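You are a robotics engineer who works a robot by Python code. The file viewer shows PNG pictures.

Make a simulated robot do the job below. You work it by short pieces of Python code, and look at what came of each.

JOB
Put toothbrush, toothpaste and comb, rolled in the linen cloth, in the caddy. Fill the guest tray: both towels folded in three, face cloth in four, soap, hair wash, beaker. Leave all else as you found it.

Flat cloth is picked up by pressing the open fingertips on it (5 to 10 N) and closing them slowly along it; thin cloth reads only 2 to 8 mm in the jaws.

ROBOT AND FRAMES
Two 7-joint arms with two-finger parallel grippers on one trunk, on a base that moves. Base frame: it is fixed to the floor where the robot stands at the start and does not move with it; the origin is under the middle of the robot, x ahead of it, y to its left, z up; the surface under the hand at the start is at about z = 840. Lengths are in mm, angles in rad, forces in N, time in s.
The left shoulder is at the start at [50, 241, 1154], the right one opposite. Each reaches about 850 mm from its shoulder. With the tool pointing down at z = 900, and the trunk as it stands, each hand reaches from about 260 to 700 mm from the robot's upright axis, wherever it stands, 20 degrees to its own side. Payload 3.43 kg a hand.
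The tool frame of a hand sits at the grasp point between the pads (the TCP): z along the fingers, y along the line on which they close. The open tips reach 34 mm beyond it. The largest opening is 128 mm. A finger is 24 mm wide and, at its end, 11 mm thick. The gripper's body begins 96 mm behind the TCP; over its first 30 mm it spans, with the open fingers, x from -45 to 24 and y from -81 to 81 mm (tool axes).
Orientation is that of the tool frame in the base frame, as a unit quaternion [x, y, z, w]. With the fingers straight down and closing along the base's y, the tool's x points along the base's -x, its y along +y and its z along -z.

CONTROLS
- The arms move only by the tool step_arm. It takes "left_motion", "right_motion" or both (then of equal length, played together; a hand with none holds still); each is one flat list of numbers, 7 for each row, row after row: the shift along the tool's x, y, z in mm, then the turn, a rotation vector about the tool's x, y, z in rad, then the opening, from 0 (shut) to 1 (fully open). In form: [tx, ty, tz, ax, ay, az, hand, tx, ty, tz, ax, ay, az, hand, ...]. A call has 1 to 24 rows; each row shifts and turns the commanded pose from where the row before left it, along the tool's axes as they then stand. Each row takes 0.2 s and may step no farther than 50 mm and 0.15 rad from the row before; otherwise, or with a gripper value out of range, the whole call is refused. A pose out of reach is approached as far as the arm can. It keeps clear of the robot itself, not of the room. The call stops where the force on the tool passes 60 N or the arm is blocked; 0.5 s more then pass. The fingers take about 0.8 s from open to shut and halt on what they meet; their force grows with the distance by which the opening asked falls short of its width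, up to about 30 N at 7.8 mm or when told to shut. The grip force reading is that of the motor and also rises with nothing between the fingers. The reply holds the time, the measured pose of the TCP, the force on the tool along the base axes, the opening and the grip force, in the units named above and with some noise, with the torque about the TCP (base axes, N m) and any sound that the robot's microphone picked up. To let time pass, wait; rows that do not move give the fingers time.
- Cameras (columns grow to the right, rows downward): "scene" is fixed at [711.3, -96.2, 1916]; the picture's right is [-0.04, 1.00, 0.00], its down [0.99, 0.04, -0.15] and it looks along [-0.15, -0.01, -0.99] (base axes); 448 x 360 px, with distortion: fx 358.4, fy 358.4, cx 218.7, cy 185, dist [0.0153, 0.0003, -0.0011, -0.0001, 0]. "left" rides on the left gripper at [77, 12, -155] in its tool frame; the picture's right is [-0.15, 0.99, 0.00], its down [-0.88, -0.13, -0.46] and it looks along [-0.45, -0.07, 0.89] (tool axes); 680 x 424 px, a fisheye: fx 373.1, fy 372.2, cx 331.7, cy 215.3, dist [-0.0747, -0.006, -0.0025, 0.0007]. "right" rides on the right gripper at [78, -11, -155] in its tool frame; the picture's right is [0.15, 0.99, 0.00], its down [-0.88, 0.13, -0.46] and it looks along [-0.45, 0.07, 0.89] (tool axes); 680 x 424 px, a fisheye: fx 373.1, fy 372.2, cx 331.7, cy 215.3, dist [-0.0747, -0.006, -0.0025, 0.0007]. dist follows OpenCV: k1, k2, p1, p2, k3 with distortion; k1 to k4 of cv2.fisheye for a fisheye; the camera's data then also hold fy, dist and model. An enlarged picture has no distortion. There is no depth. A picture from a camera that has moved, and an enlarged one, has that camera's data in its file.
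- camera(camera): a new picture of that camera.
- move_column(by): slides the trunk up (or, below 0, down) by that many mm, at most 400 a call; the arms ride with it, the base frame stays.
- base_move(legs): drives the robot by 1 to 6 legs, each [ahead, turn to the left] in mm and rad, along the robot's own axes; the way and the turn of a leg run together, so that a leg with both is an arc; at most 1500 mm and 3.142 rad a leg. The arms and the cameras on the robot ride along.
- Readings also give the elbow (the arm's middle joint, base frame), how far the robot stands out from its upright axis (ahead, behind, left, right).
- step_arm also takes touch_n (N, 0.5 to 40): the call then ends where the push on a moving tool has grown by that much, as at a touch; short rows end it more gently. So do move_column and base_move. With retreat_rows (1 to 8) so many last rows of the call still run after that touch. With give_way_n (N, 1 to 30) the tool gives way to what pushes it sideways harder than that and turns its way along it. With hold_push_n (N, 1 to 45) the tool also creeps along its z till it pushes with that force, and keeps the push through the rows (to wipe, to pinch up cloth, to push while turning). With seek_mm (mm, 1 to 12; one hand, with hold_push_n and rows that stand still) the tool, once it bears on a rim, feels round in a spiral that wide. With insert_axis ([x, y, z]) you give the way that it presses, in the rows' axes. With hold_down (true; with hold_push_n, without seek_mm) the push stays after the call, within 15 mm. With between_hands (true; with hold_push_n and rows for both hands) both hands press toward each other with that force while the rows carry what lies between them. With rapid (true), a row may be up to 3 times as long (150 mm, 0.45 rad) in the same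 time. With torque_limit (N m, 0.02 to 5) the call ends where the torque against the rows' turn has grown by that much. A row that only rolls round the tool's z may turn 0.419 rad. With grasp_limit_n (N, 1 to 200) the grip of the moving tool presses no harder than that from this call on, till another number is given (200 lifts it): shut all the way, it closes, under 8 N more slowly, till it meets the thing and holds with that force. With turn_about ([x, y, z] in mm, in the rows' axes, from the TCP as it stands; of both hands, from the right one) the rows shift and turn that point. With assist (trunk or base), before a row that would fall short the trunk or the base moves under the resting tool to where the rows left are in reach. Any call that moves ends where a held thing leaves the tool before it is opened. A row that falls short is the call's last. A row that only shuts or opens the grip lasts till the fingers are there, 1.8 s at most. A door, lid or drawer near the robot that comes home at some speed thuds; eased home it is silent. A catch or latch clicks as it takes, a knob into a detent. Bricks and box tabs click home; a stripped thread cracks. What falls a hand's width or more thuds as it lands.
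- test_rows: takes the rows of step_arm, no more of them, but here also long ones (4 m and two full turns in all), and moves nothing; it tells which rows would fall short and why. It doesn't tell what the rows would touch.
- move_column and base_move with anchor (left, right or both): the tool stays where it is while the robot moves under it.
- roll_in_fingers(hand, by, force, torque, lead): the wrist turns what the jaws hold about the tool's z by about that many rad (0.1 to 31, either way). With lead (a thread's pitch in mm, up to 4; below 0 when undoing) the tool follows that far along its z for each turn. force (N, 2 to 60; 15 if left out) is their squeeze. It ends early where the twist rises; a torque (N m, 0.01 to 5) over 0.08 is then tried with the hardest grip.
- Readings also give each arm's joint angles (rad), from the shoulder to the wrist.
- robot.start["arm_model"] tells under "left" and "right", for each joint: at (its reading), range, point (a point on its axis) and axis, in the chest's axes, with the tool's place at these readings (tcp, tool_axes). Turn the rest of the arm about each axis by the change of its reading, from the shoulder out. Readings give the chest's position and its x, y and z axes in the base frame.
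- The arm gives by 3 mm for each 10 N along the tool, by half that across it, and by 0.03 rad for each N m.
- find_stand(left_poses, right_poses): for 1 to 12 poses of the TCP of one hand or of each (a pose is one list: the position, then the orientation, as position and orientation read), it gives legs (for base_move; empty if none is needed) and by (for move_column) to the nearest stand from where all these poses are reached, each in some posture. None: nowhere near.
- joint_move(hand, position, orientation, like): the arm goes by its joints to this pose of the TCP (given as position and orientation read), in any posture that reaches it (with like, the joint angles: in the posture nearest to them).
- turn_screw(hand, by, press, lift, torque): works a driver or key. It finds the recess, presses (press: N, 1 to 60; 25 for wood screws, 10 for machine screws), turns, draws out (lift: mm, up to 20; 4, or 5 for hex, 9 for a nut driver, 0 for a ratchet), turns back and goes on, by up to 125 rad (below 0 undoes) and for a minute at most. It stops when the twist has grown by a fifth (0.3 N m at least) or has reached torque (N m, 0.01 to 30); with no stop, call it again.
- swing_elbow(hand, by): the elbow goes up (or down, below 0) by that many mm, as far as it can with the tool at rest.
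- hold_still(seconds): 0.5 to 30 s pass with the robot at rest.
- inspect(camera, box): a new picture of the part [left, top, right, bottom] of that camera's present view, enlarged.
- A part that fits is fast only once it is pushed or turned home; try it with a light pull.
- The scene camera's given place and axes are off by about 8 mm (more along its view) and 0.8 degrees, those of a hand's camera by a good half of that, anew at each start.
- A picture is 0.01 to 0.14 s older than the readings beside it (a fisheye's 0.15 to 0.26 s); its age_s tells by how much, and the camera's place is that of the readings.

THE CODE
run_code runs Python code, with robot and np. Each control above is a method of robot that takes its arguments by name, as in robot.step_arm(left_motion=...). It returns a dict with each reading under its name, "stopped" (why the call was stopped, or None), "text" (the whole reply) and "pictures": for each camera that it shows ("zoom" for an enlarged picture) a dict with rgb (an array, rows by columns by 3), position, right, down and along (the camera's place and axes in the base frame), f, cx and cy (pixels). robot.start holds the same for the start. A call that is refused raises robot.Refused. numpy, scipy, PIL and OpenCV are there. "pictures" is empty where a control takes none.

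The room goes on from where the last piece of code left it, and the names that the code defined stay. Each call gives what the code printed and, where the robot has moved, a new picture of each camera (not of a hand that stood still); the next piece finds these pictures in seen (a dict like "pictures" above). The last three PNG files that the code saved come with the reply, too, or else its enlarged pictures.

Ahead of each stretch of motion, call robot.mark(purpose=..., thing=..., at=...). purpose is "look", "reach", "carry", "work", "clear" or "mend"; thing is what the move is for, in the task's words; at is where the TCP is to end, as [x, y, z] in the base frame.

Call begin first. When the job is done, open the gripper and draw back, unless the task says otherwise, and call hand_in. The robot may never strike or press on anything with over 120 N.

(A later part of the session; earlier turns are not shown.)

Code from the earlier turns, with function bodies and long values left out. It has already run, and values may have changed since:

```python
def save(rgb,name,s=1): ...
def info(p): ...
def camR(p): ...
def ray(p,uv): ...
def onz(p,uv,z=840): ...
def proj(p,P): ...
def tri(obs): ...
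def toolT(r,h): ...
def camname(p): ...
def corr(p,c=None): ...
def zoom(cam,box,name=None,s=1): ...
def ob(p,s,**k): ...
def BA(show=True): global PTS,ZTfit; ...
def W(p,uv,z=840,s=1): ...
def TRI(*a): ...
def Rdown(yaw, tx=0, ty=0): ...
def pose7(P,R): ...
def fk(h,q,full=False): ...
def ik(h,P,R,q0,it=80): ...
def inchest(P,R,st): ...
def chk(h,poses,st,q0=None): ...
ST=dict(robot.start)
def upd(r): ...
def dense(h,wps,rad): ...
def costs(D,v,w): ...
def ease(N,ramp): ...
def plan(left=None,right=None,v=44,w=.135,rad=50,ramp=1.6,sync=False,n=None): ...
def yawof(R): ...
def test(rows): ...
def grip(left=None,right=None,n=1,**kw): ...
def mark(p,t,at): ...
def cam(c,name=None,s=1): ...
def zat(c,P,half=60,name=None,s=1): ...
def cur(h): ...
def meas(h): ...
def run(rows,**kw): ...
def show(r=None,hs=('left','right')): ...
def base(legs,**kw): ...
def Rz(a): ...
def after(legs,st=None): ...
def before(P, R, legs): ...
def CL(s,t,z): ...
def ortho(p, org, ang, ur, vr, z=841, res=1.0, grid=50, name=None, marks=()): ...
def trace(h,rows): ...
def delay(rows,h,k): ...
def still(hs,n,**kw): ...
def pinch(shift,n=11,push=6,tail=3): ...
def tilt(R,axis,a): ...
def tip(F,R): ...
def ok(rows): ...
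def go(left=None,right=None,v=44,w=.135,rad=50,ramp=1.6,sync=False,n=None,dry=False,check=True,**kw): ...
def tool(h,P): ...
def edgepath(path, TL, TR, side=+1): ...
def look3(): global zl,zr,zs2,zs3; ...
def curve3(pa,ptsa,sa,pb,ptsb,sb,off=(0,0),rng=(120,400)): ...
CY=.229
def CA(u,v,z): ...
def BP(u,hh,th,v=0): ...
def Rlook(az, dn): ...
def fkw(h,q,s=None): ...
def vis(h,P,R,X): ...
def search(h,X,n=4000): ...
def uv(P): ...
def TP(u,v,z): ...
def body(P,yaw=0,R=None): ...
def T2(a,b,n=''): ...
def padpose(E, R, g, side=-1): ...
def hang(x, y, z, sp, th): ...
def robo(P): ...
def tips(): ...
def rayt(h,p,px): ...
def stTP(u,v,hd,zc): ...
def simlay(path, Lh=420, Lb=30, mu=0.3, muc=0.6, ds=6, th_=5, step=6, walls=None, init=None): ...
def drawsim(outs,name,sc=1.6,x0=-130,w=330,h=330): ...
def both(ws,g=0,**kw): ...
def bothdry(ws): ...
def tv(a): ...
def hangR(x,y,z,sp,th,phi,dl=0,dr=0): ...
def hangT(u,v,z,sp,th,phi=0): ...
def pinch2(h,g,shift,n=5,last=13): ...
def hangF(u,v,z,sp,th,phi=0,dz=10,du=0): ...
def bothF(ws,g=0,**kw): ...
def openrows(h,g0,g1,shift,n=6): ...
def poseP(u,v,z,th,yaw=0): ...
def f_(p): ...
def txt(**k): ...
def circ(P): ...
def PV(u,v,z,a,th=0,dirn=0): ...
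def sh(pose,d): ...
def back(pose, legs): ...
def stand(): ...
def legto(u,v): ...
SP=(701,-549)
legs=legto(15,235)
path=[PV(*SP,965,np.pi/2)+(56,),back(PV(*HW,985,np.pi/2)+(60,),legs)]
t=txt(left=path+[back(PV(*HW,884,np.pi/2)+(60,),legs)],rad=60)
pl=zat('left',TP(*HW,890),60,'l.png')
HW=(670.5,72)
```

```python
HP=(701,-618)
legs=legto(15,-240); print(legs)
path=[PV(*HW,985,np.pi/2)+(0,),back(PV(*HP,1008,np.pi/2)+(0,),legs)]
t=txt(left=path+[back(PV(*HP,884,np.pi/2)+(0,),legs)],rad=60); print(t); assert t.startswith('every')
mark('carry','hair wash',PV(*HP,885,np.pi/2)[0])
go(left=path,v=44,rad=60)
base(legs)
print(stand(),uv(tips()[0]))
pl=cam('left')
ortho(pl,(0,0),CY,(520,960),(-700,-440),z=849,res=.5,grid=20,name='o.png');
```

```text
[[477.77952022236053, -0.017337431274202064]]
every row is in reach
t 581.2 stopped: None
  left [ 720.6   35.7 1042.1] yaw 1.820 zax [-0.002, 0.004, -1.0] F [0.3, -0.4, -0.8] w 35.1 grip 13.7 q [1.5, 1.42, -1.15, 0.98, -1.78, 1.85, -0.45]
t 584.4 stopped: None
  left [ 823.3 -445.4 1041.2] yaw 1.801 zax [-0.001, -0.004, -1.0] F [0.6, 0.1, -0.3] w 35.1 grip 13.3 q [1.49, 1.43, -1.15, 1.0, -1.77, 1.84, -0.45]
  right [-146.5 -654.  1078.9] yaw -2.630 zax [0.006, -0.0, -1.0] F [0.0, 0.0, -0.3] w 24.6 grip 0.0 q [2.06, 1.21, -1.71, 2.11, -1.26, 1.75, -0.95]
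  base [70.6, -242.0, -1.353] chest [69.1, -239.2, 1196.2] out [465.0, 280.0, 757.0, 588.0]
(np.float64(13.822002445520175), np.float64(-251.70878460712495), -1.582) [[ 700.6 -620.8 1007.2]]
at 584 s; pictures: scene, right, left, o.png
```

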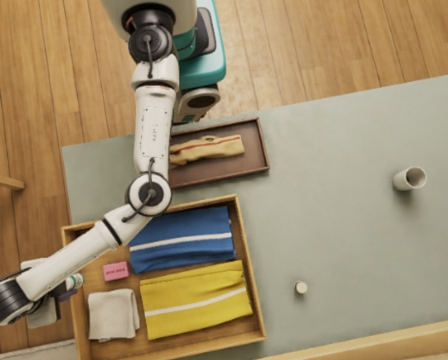

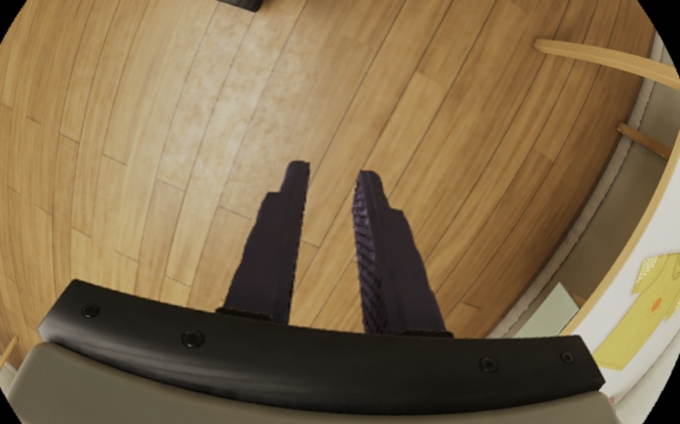

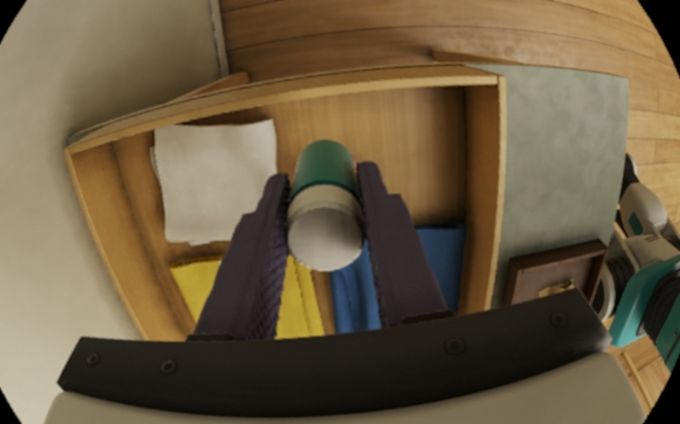

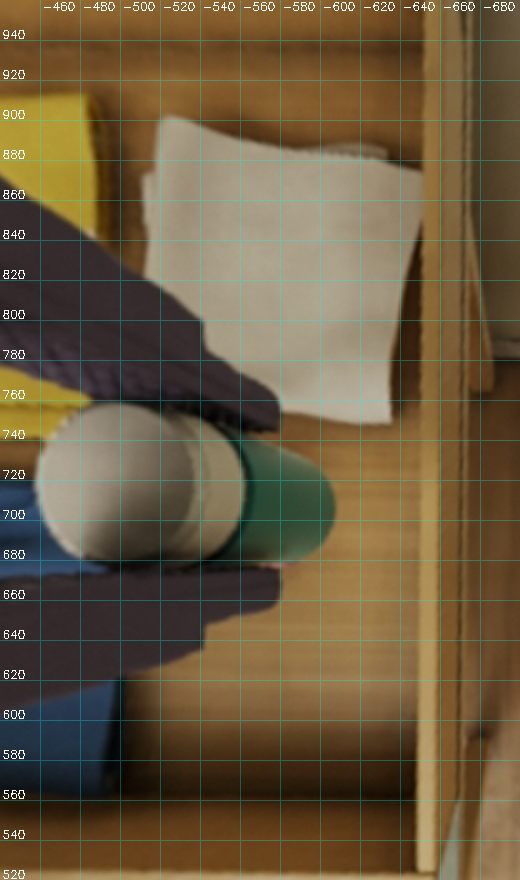

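```python
ps=zat('scene',TP(701,-560,860),30,'z.png',1)
im=ps['rgb'].astype(int); m=(im[...,0]>150)&(im[...,2]>im[...,1]+3)&(im[...,0]>im[...,1]+35)
yy,xx=np.nonzero(m); Q=uv(W(ps,np.c_[xx,yy],866)); print(np.percentile(Q[:,0],[.5,99.5]),np.percentile(Q[:,1],[.5,99.5]))
assert np.percentile(Q[:,1],.5)>-592
HP=(701,-619)
mark('carry','hair wash',PV(*HP,885,np.pi/2)[0])
go(left=[PV(*HP,960,np.pi/2)+(0,),PV(*HP,891,np.pi/2)+(0,)],v=28,rad=30)
go(left=[PV(*HP,880,np.pi/2)+(0,)],v=2.5,ramp=0,touch_n=2)
print(uv(tips()[0]))
```

```text
[682.7 719.7] [-581.4 -522.2]
t 585.9 stopped: None
  left [ 824.7 -444.   926.2] yaw 1.801 zax [-0.001, -0.004, -1.0] F [0.9, -0.6, -0.6] w 35.1 grip 13.7 q [1.21, 1.47, -1.27, 1.03, -1.57, 1.5, -0.43]
t 587.5 stopped: stopped in row 5 (left hand): the force on the tool changed by as much as was asked; the commanded pose now lies on the row's line, as far along as the tool got
  left [ 822.3 -444.   918.4] yaw 1.801 zax [-0.001, -0.004, -1.0] F [-0.3, 0.1, 0.2] w 35.1 grip 13.8 q [1.19, 1.47, -1.28, 1.03, -1.56, 1.48, -0.42]
[[ 700.  -619.2  884.4]]
at 588 s; pictures: scene, left, z.png
```

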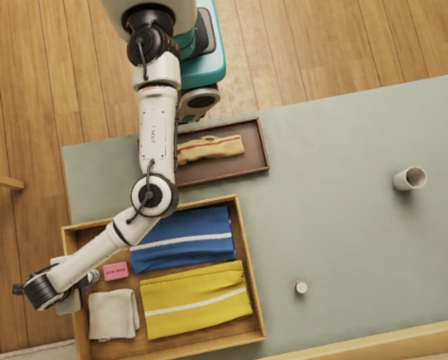

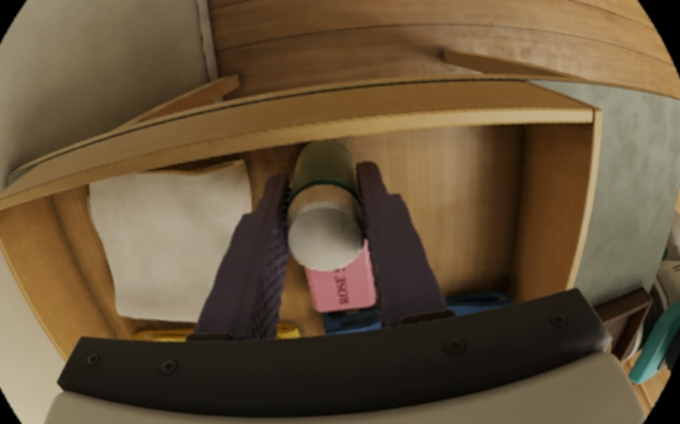

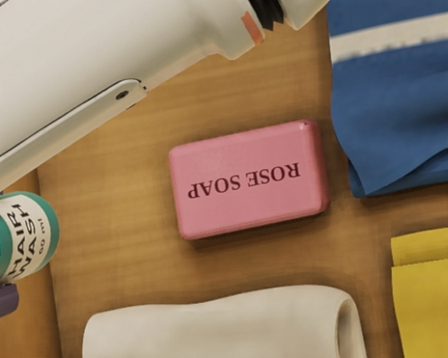

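```python
BE=(610,335)
legs=legto(15,540); print(legs)
for a in (0.0,np.pi-.01):
    path=[PV(700,-619,985,np.pi/2)+(54,),back(PV(*BE,985,a)+(88,),legs)]
    print(a,txt(left=path+[back(PV(*BE,880,a)+(88,),legs)],rad=40))
    chk('left',[x[:2] for x in path],stTP(*stand(),1196),ST['left_joint angles'])
```

```text
[[-792.0019330500224, 0.01926063896018171]]
0.0 every row is in reach
   left [ 822. -444. 1019.] err 0 0.00 [1.4, 1.46, -1.15, 1.05, -1.72, 1.78, -0.43]
   left [ 695. -319. 1019.] err 0 0.00 [1.37, 2.08, -1.28, 1.88, -1.44, 1.65, -1.76]
3.1315926535897933 every row is in reach
   left [ 822. -444. 1019.] err 0 0.00 [1.4, 1.46, -1.15, 1.05, -1.72, 1.78, -0.43]
   left [ 695. -319. 1019.] err 0 0.00 [1.34, 2.09, -1.27, 1.88, -1.43, 1.64, 1.37]
at 588 s; pictures: scene
```

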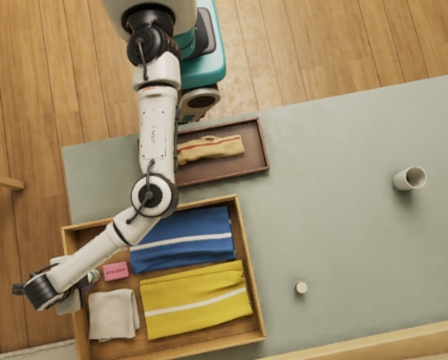

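```python
aB=2.35
path=[PV(700,-619,985,np.pi/2)+(54,),back(PV(*BE,985,aB)+(88,),legs)]
mark('clear','hair wash',path[0][0])
grip(left=54)
mark('reach','beaker',PV(*BE,885,aB)[0])
go(left=path,v=40,rad=35)
base(legs)
print(stand(),uv(tips()[0]))
pl=zat('left',TP(*BE,890),80,'l.png')
```

```text
t 588.3 stopped: None
  left [ 822.  -443.1  918.5] yaw 1.801 zax [-0.001, -0.004, -1.0] F [-0.6, 0.0, 0.1] w 53.7 grip 0.0 q [1.18, 1.47, -1.28, 1.04, -1.56, 1.47, -0.42]
t 591.2 stopped: None
  left [ 695.1 -318.9 1020. ] yaw 2.561 zax [-0.0, 0.006, -1.0] F [0.0, -0.1, -0.4] w 88.3 grip 0.0 q [1.36, 2.07, -1.28, 1.87, -1.45, 1.65, 0.6]
t 595.7 stopped: None
  left [ 514.1  468.8 1020.1] yaw 2.603 zax [0.0, 0.008, -1.0] F [-0.5, 0.7, 0.2] w 88.3 grip 0.1 q [1.36, 2.06, -1.28, 1.87, -1.45, 1.65, 0.6]
  right [-313.3  100.4 1080.1] yaw -2.589 zax [0.009, -0.004, -1.0] F [-0.4, 0.4, 0.6] w 24.6 grip 0.0 q [2.05, 1.21, -1.71, 2.11, -1.26, 1.74, -0.95]
  base [-117.5, 525.2, -1.312] chest [-113.7, 524.7, 1199.2] out [427.0, 280.0, 661.0, 588.0]
(np.float64(4.789834423573276), np.float64(538.1620085868146), -1.5410000000000001) [[607.2 340.1 986.1]]
at 596 s; pictures: scene, right, left, l.png
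```

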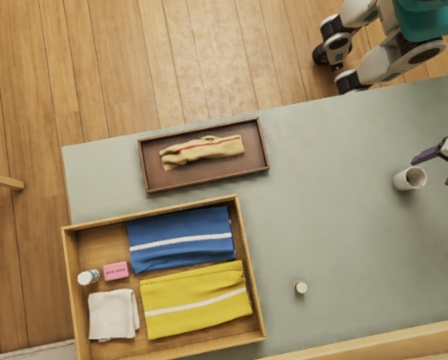

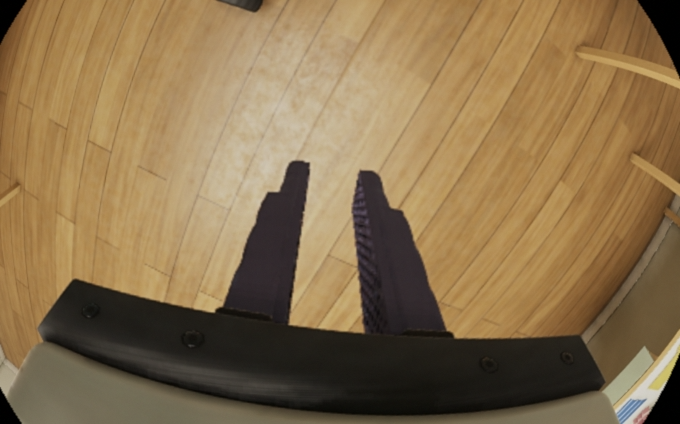

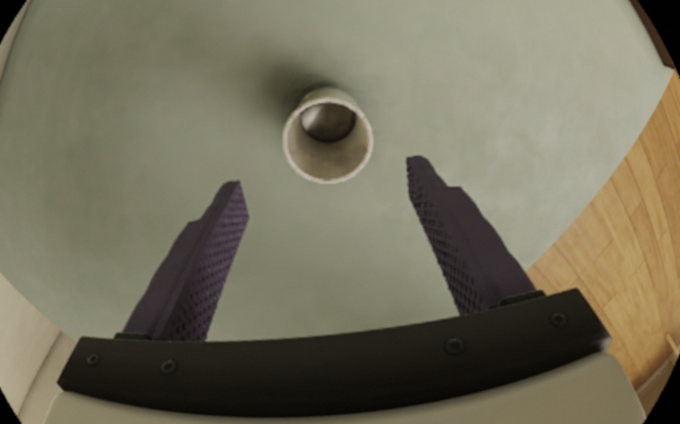

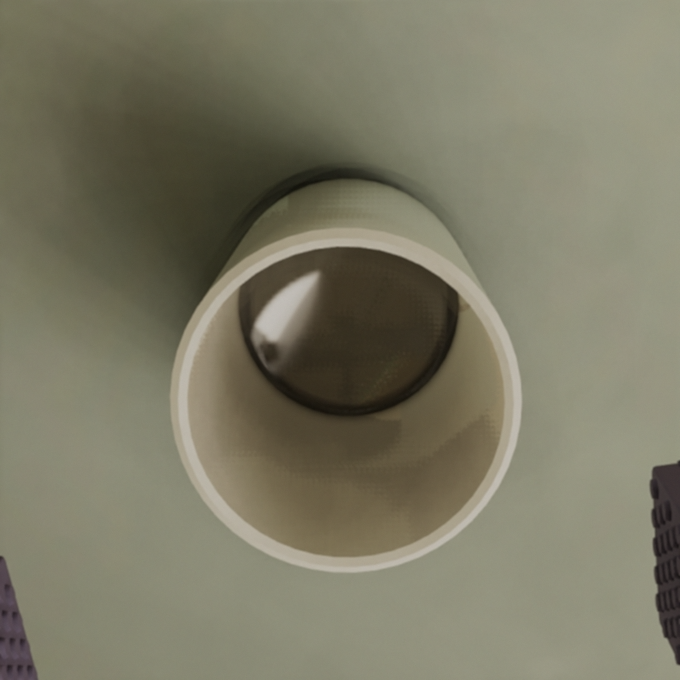

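```python
print('base',circ(uv(W(pl,[(248,232),(275,203),(310,185),(350,179),(400,190),(435,214),(455,243)],841))))
for z in (917,922,927): print('top',z,circ(uv(W(pl,[(346,228),(521,400),(346,572),(171,400),(222,278),(470,278),(470,522),(222,522)],z))))
```

```text
base [611.1 332.5  28. ]
top 917 [609.5 334.3  31.9]
top 922 [610.4 333.2  31.3]
top 927 [611.2 332.   30.7]
at 596 s; pictures: none, as the robot has not moved
```

```python
BE=(610.7,333)
mark('reach','beaker',PV(*BE,888,aB)[0])
go(left=[PV(*BE,940,aB+.02)+(86,),PV(*BE,888,aB+.02)+(82,)],v=30,rad=30)
grip(left=0,grasp_limit_n=14)
print(uv(tips()[0]))
```

```text
t 597.0 stopped: None
  left [518.1 462.9 921.8] yaw 2.603 zax [-0.004, 0.001, -1.0] F [-0.9, 0.6, 0.5] w 82.6 grip 0.1 q [1.35, 2.02, -1.58, 1.86, -1.54, 1.34, 0.6]
t 598.9 stopped: None
  left [518.2 463.6 922. ] yaw 2.595 zax [0.0, -0.0, -1.0] F [0.2, -0.8, 0.5] w 61.2 grip 12.2 q [1.35, 2.02, -1.58, 1.86, -1.54, 1.34, 0.6]
[[609.9 333.9 888. ]]
at 599 s; pictures: scene, left
```

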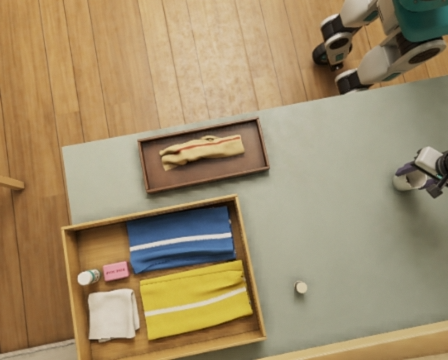

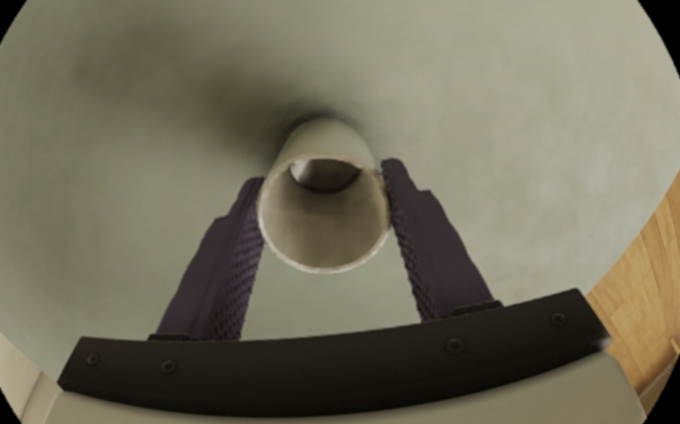

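```python
BP=(620,-574); aP=np.pi
legs=legto(13,-120); print(legs)
path=[PV(*BE,975,aB+.15)+(0,),back(PV(*BP,1015,aP)+(0,),legs)]
t=txt(left=path+[back(PV(*BP,894,aP)+(0,),legs)],rad=60); print(t); assert t.startswith('every')
mark('carry','beaker',PV(*BP,895,aP)[0])
go(left=path,v=40,rad=60)
base(legs)
print(stand(),uv(tips()[0]))
pl=cam('left')
ortho(pl,(0,0),CY,(520,800),(-700,-440),z=849,res=.5,grid=20,name='o.png');
```

```text
[[658.5045148640911, -0.03486306785684956]]
every row is in reach
t 601.3 stopped: None
  left [ 587.1  246.2 1047.1] yaw -2.877 zax [-0.002, 0.002, -1.0] F [0.3, 1.1, -1.2] w 61.1 grip 11.5 q [1.48, 1.22, -1.09, 1.05, -1.8, 1.89, 1.36]
t 605.0 stopped: None
  left [ 722.5 -425.4 1048. ] yaw -2.929 zax [0.0, 0.0, -1.0] F [-0.1, 0.0, -1.1] w 61.1 grip 11.6 q [1.48, 1.23, -1.09, 1.05, -1.8, 1.89, 1.36]
  right [-183.1 -525.  1079.8] yaw -2.636 zax [0.007, -0.002, -1.0] F [-0.1, 0.2, -0.5] w 24.6 grip 0.0 q [2.07, 1.21, -1.71, 2.11, -1.25, 1.75, -0.95]
  base [34.7, -112.4, -1.365] chest [37.6, -112.6, 1195.5] out [512.0, 280.0, 707.0, 588.0]
(np.float64(8.278897083863328), np.float64(-117.34270264091755), -1.594) [[ 607.1 -578.3 1014. ]]
at 605 s; pictures: scene, right, left, o.png
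```

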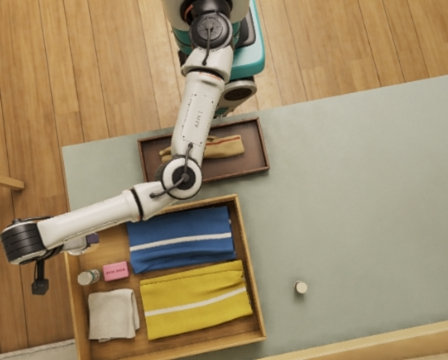

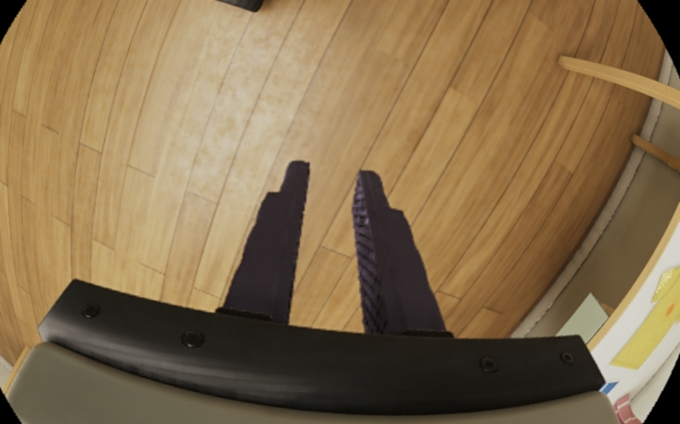

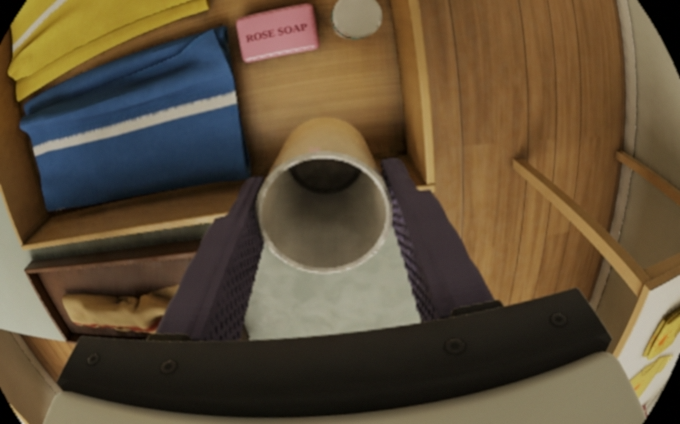

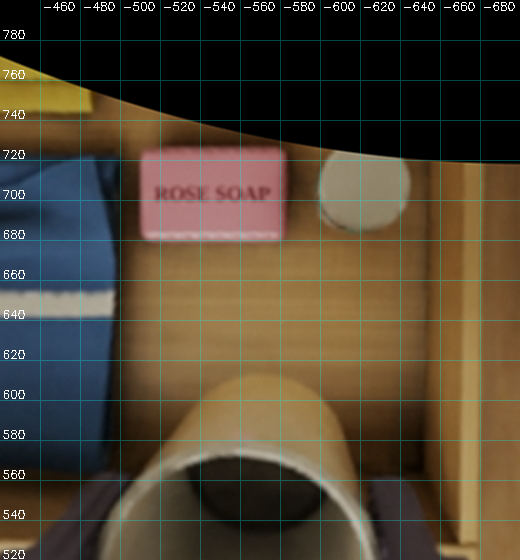

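```python
BP=(621,-573)
mark('carry','beaker',PV(*BP,895,aP)[0])
go(left=[PV(*BP,975,aP)+(0,),PV(*BP,901,aP)+(0,)],v=28,rad=25)
go(left=[PV(*BP,890,aP)+(0,)],v=2.5,ramp=0,touch_n=2)
print(uv(tips()[0]))
```

```text
t 606.7 stopped: None
  left [ 734.8 -418.   934.7] yaw -2.913 zax [-0.0, 0.002, -1.0] F [0.4, -0.2, -1.0] w 61.1 grip 11.5 q [1.21, 1.27, -1.13, 1.06, -1.71, 1.6, 1.36]
t 608.1 stopped: stopped in row 5 (left hand): the force on the tool changed by as much as was asked; the commanded pose now lies on the row's line, as far along as the tool got
  left [ 734.7 -417.8  927.1] yaw -2.913 zax [-0.0, 0.002, -1.0] F [0.6, 0.7, 0.2] w 61.1 grip 11.8 q [1.2, 1.27, -1.14, 1.06, -1.7, 1.59, 1.36]
[[ 620.7 -573.6  893.1]]
at 608 s; pictures: scene, left
```

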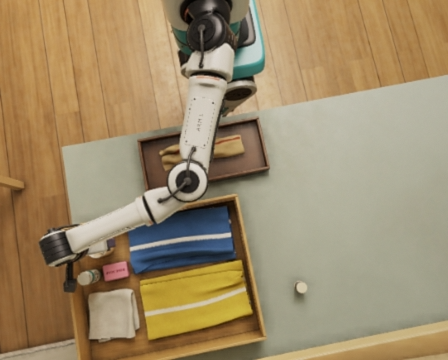

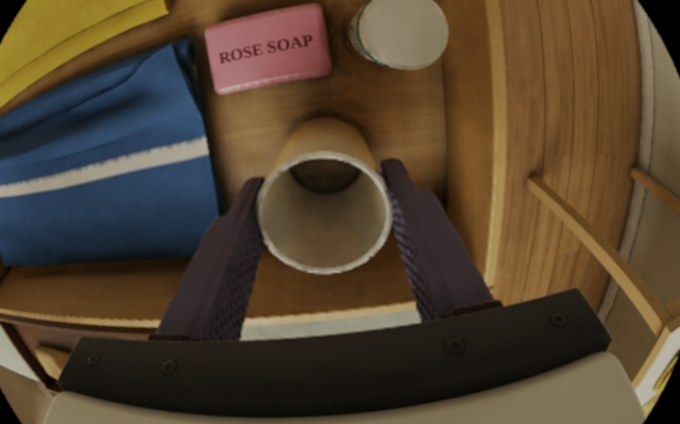

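```python
path=[PV(*BP,1000,aP)+(78,),PV(270,-570,1020,2.6)+(90,)]
t=txt(left=path,rad=40); print(t); assert t.startswith('every')
mark('clear','beaker',path[1][0])
grip(left=78)
go(left=path,v=40,rad=40)
p1=zoom('scene',[55,185,275,360],'t.png',2)
p2=zoom('scene',[130,105,280,205],'c.png',2)
```

```text
every row is in reach
t 608.9 stopped: None
  left [ 734.6 -417.9  927. ] yaw -2.913 zax [-0.0, 0.002, -1.0] F [0.7, 1.1, -0.6] w 78.2 grip 0.0 q [1.2, 1.27, -1.14, 1.06, -1.7, 1.59, 1.36]
t 612.3 stopped: None
  left [ 391.5 -494.3 1055.2] yaw 2.832 zax [-0.002, -0.002, -1.0] F [0.1, 0.4, -0.2] w 89.2 grip 0.1 q [1.61, 0.94, -1.32, 1.81, -1.48, 1.84, 1.94]
at 612 s; pictures: scene, left, t.png, c.png
```

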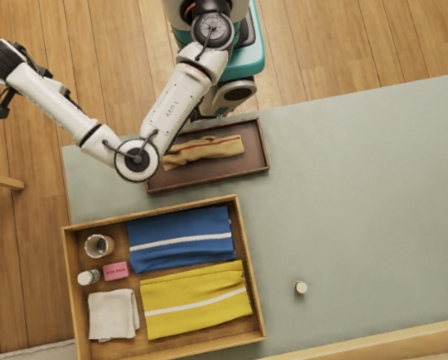

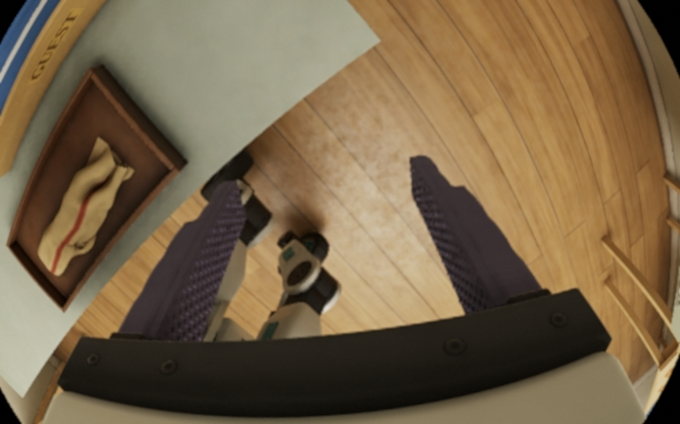

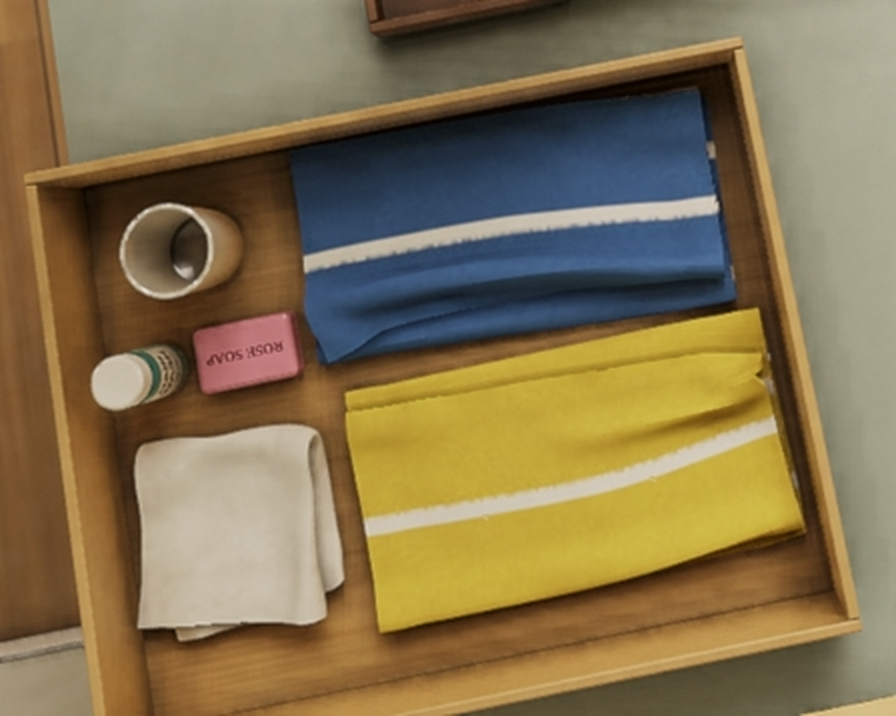

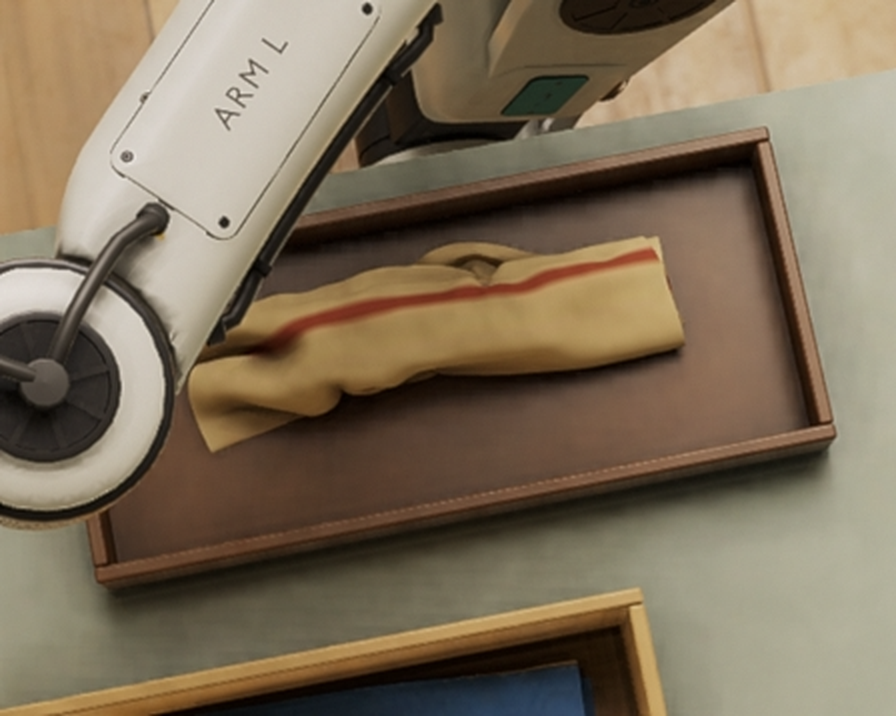

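```python
p0=robot.start['pictures']['scene']['rgb']; p=cam('scene')
save(np.hstack([p0,p['rgb']]),'cmp.png',2)
pf=zat('scene',TP(820,-578,860),36,'f.png',2)
pl=zoom('left',[20,110,160,290],'r.png',1)
```

```text
at 612 s; pictures: cmp.png, f.png, r.png
```

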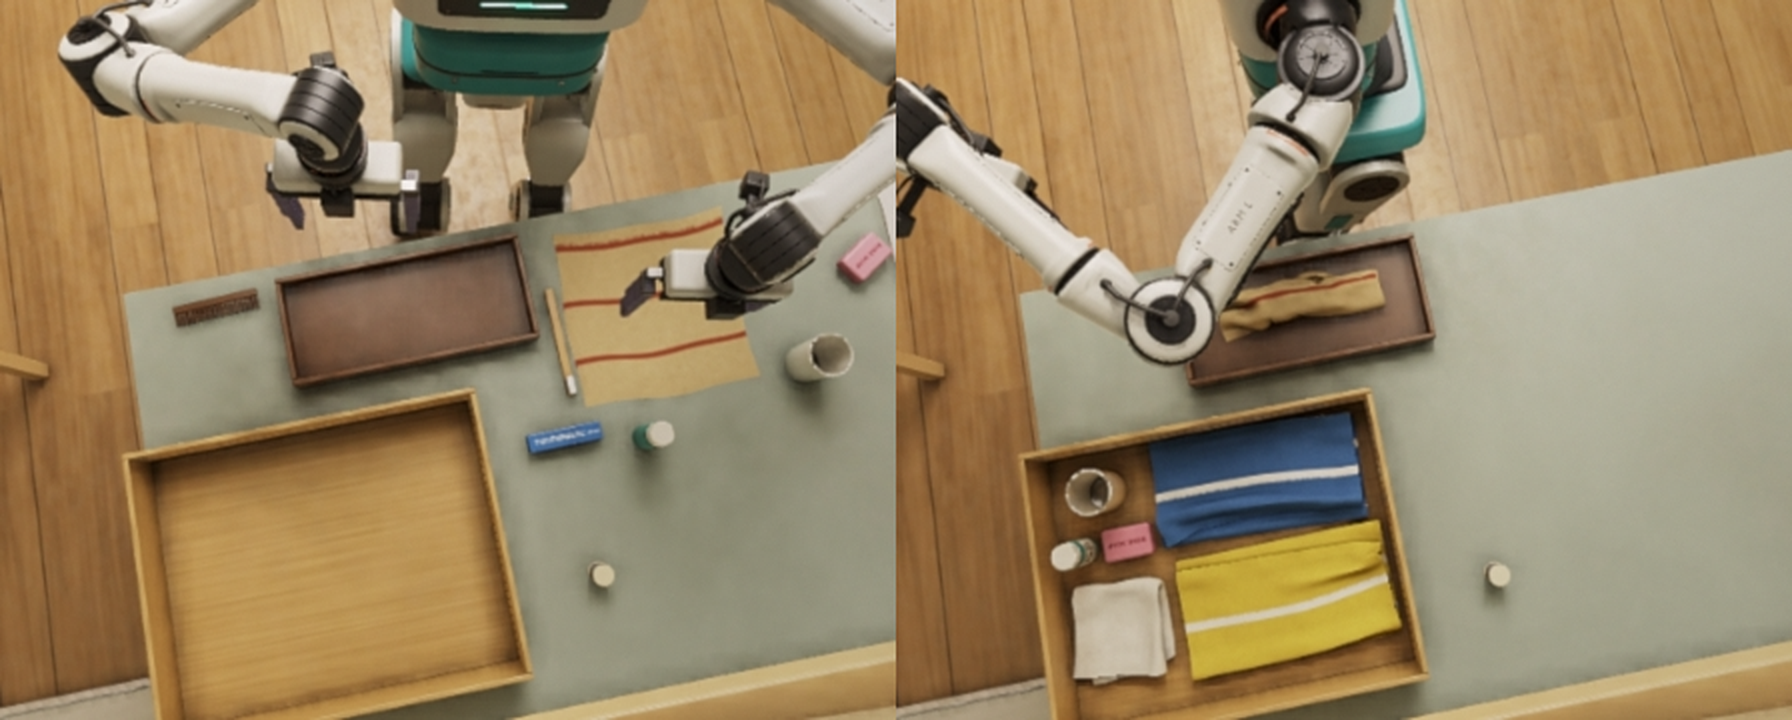

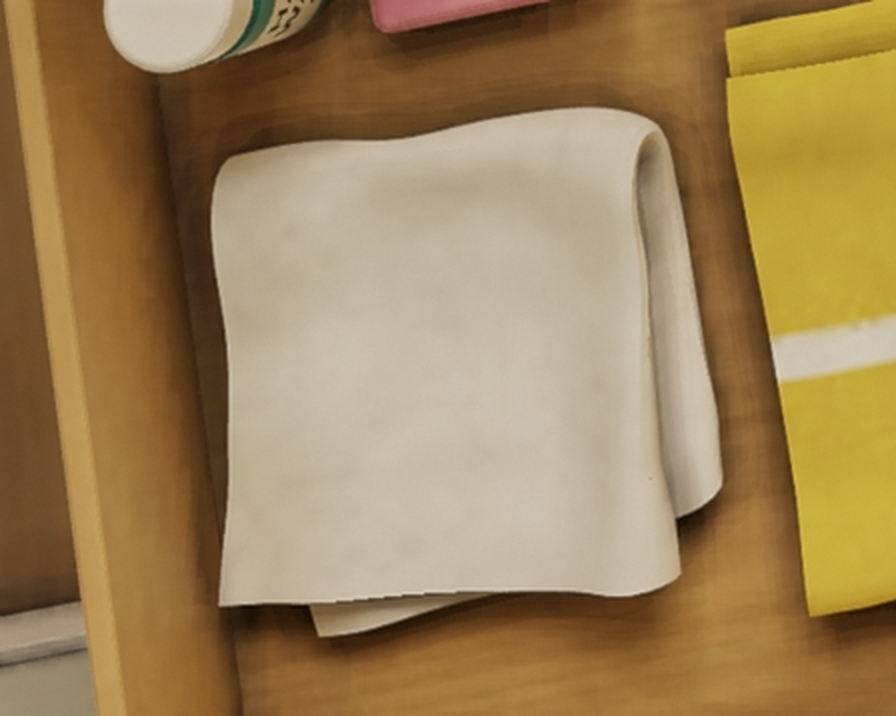

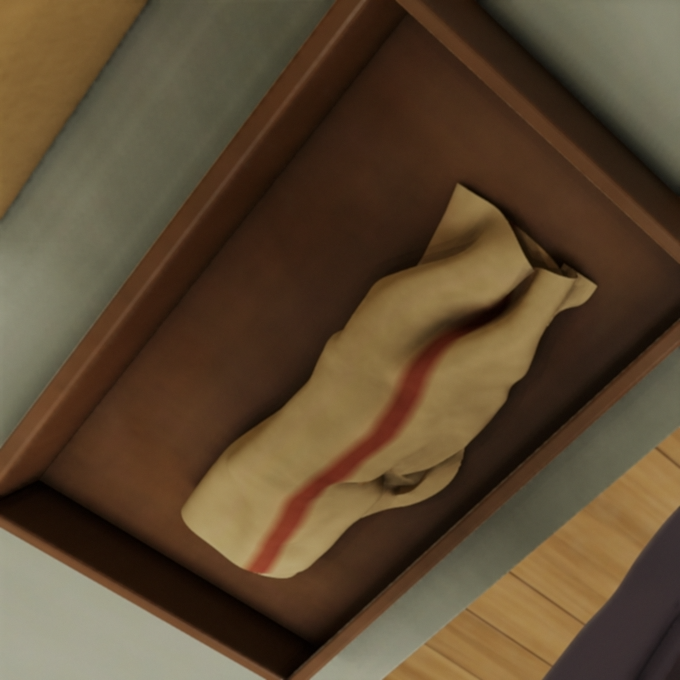

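Request:
hand_in()

```text
Handed in.
```

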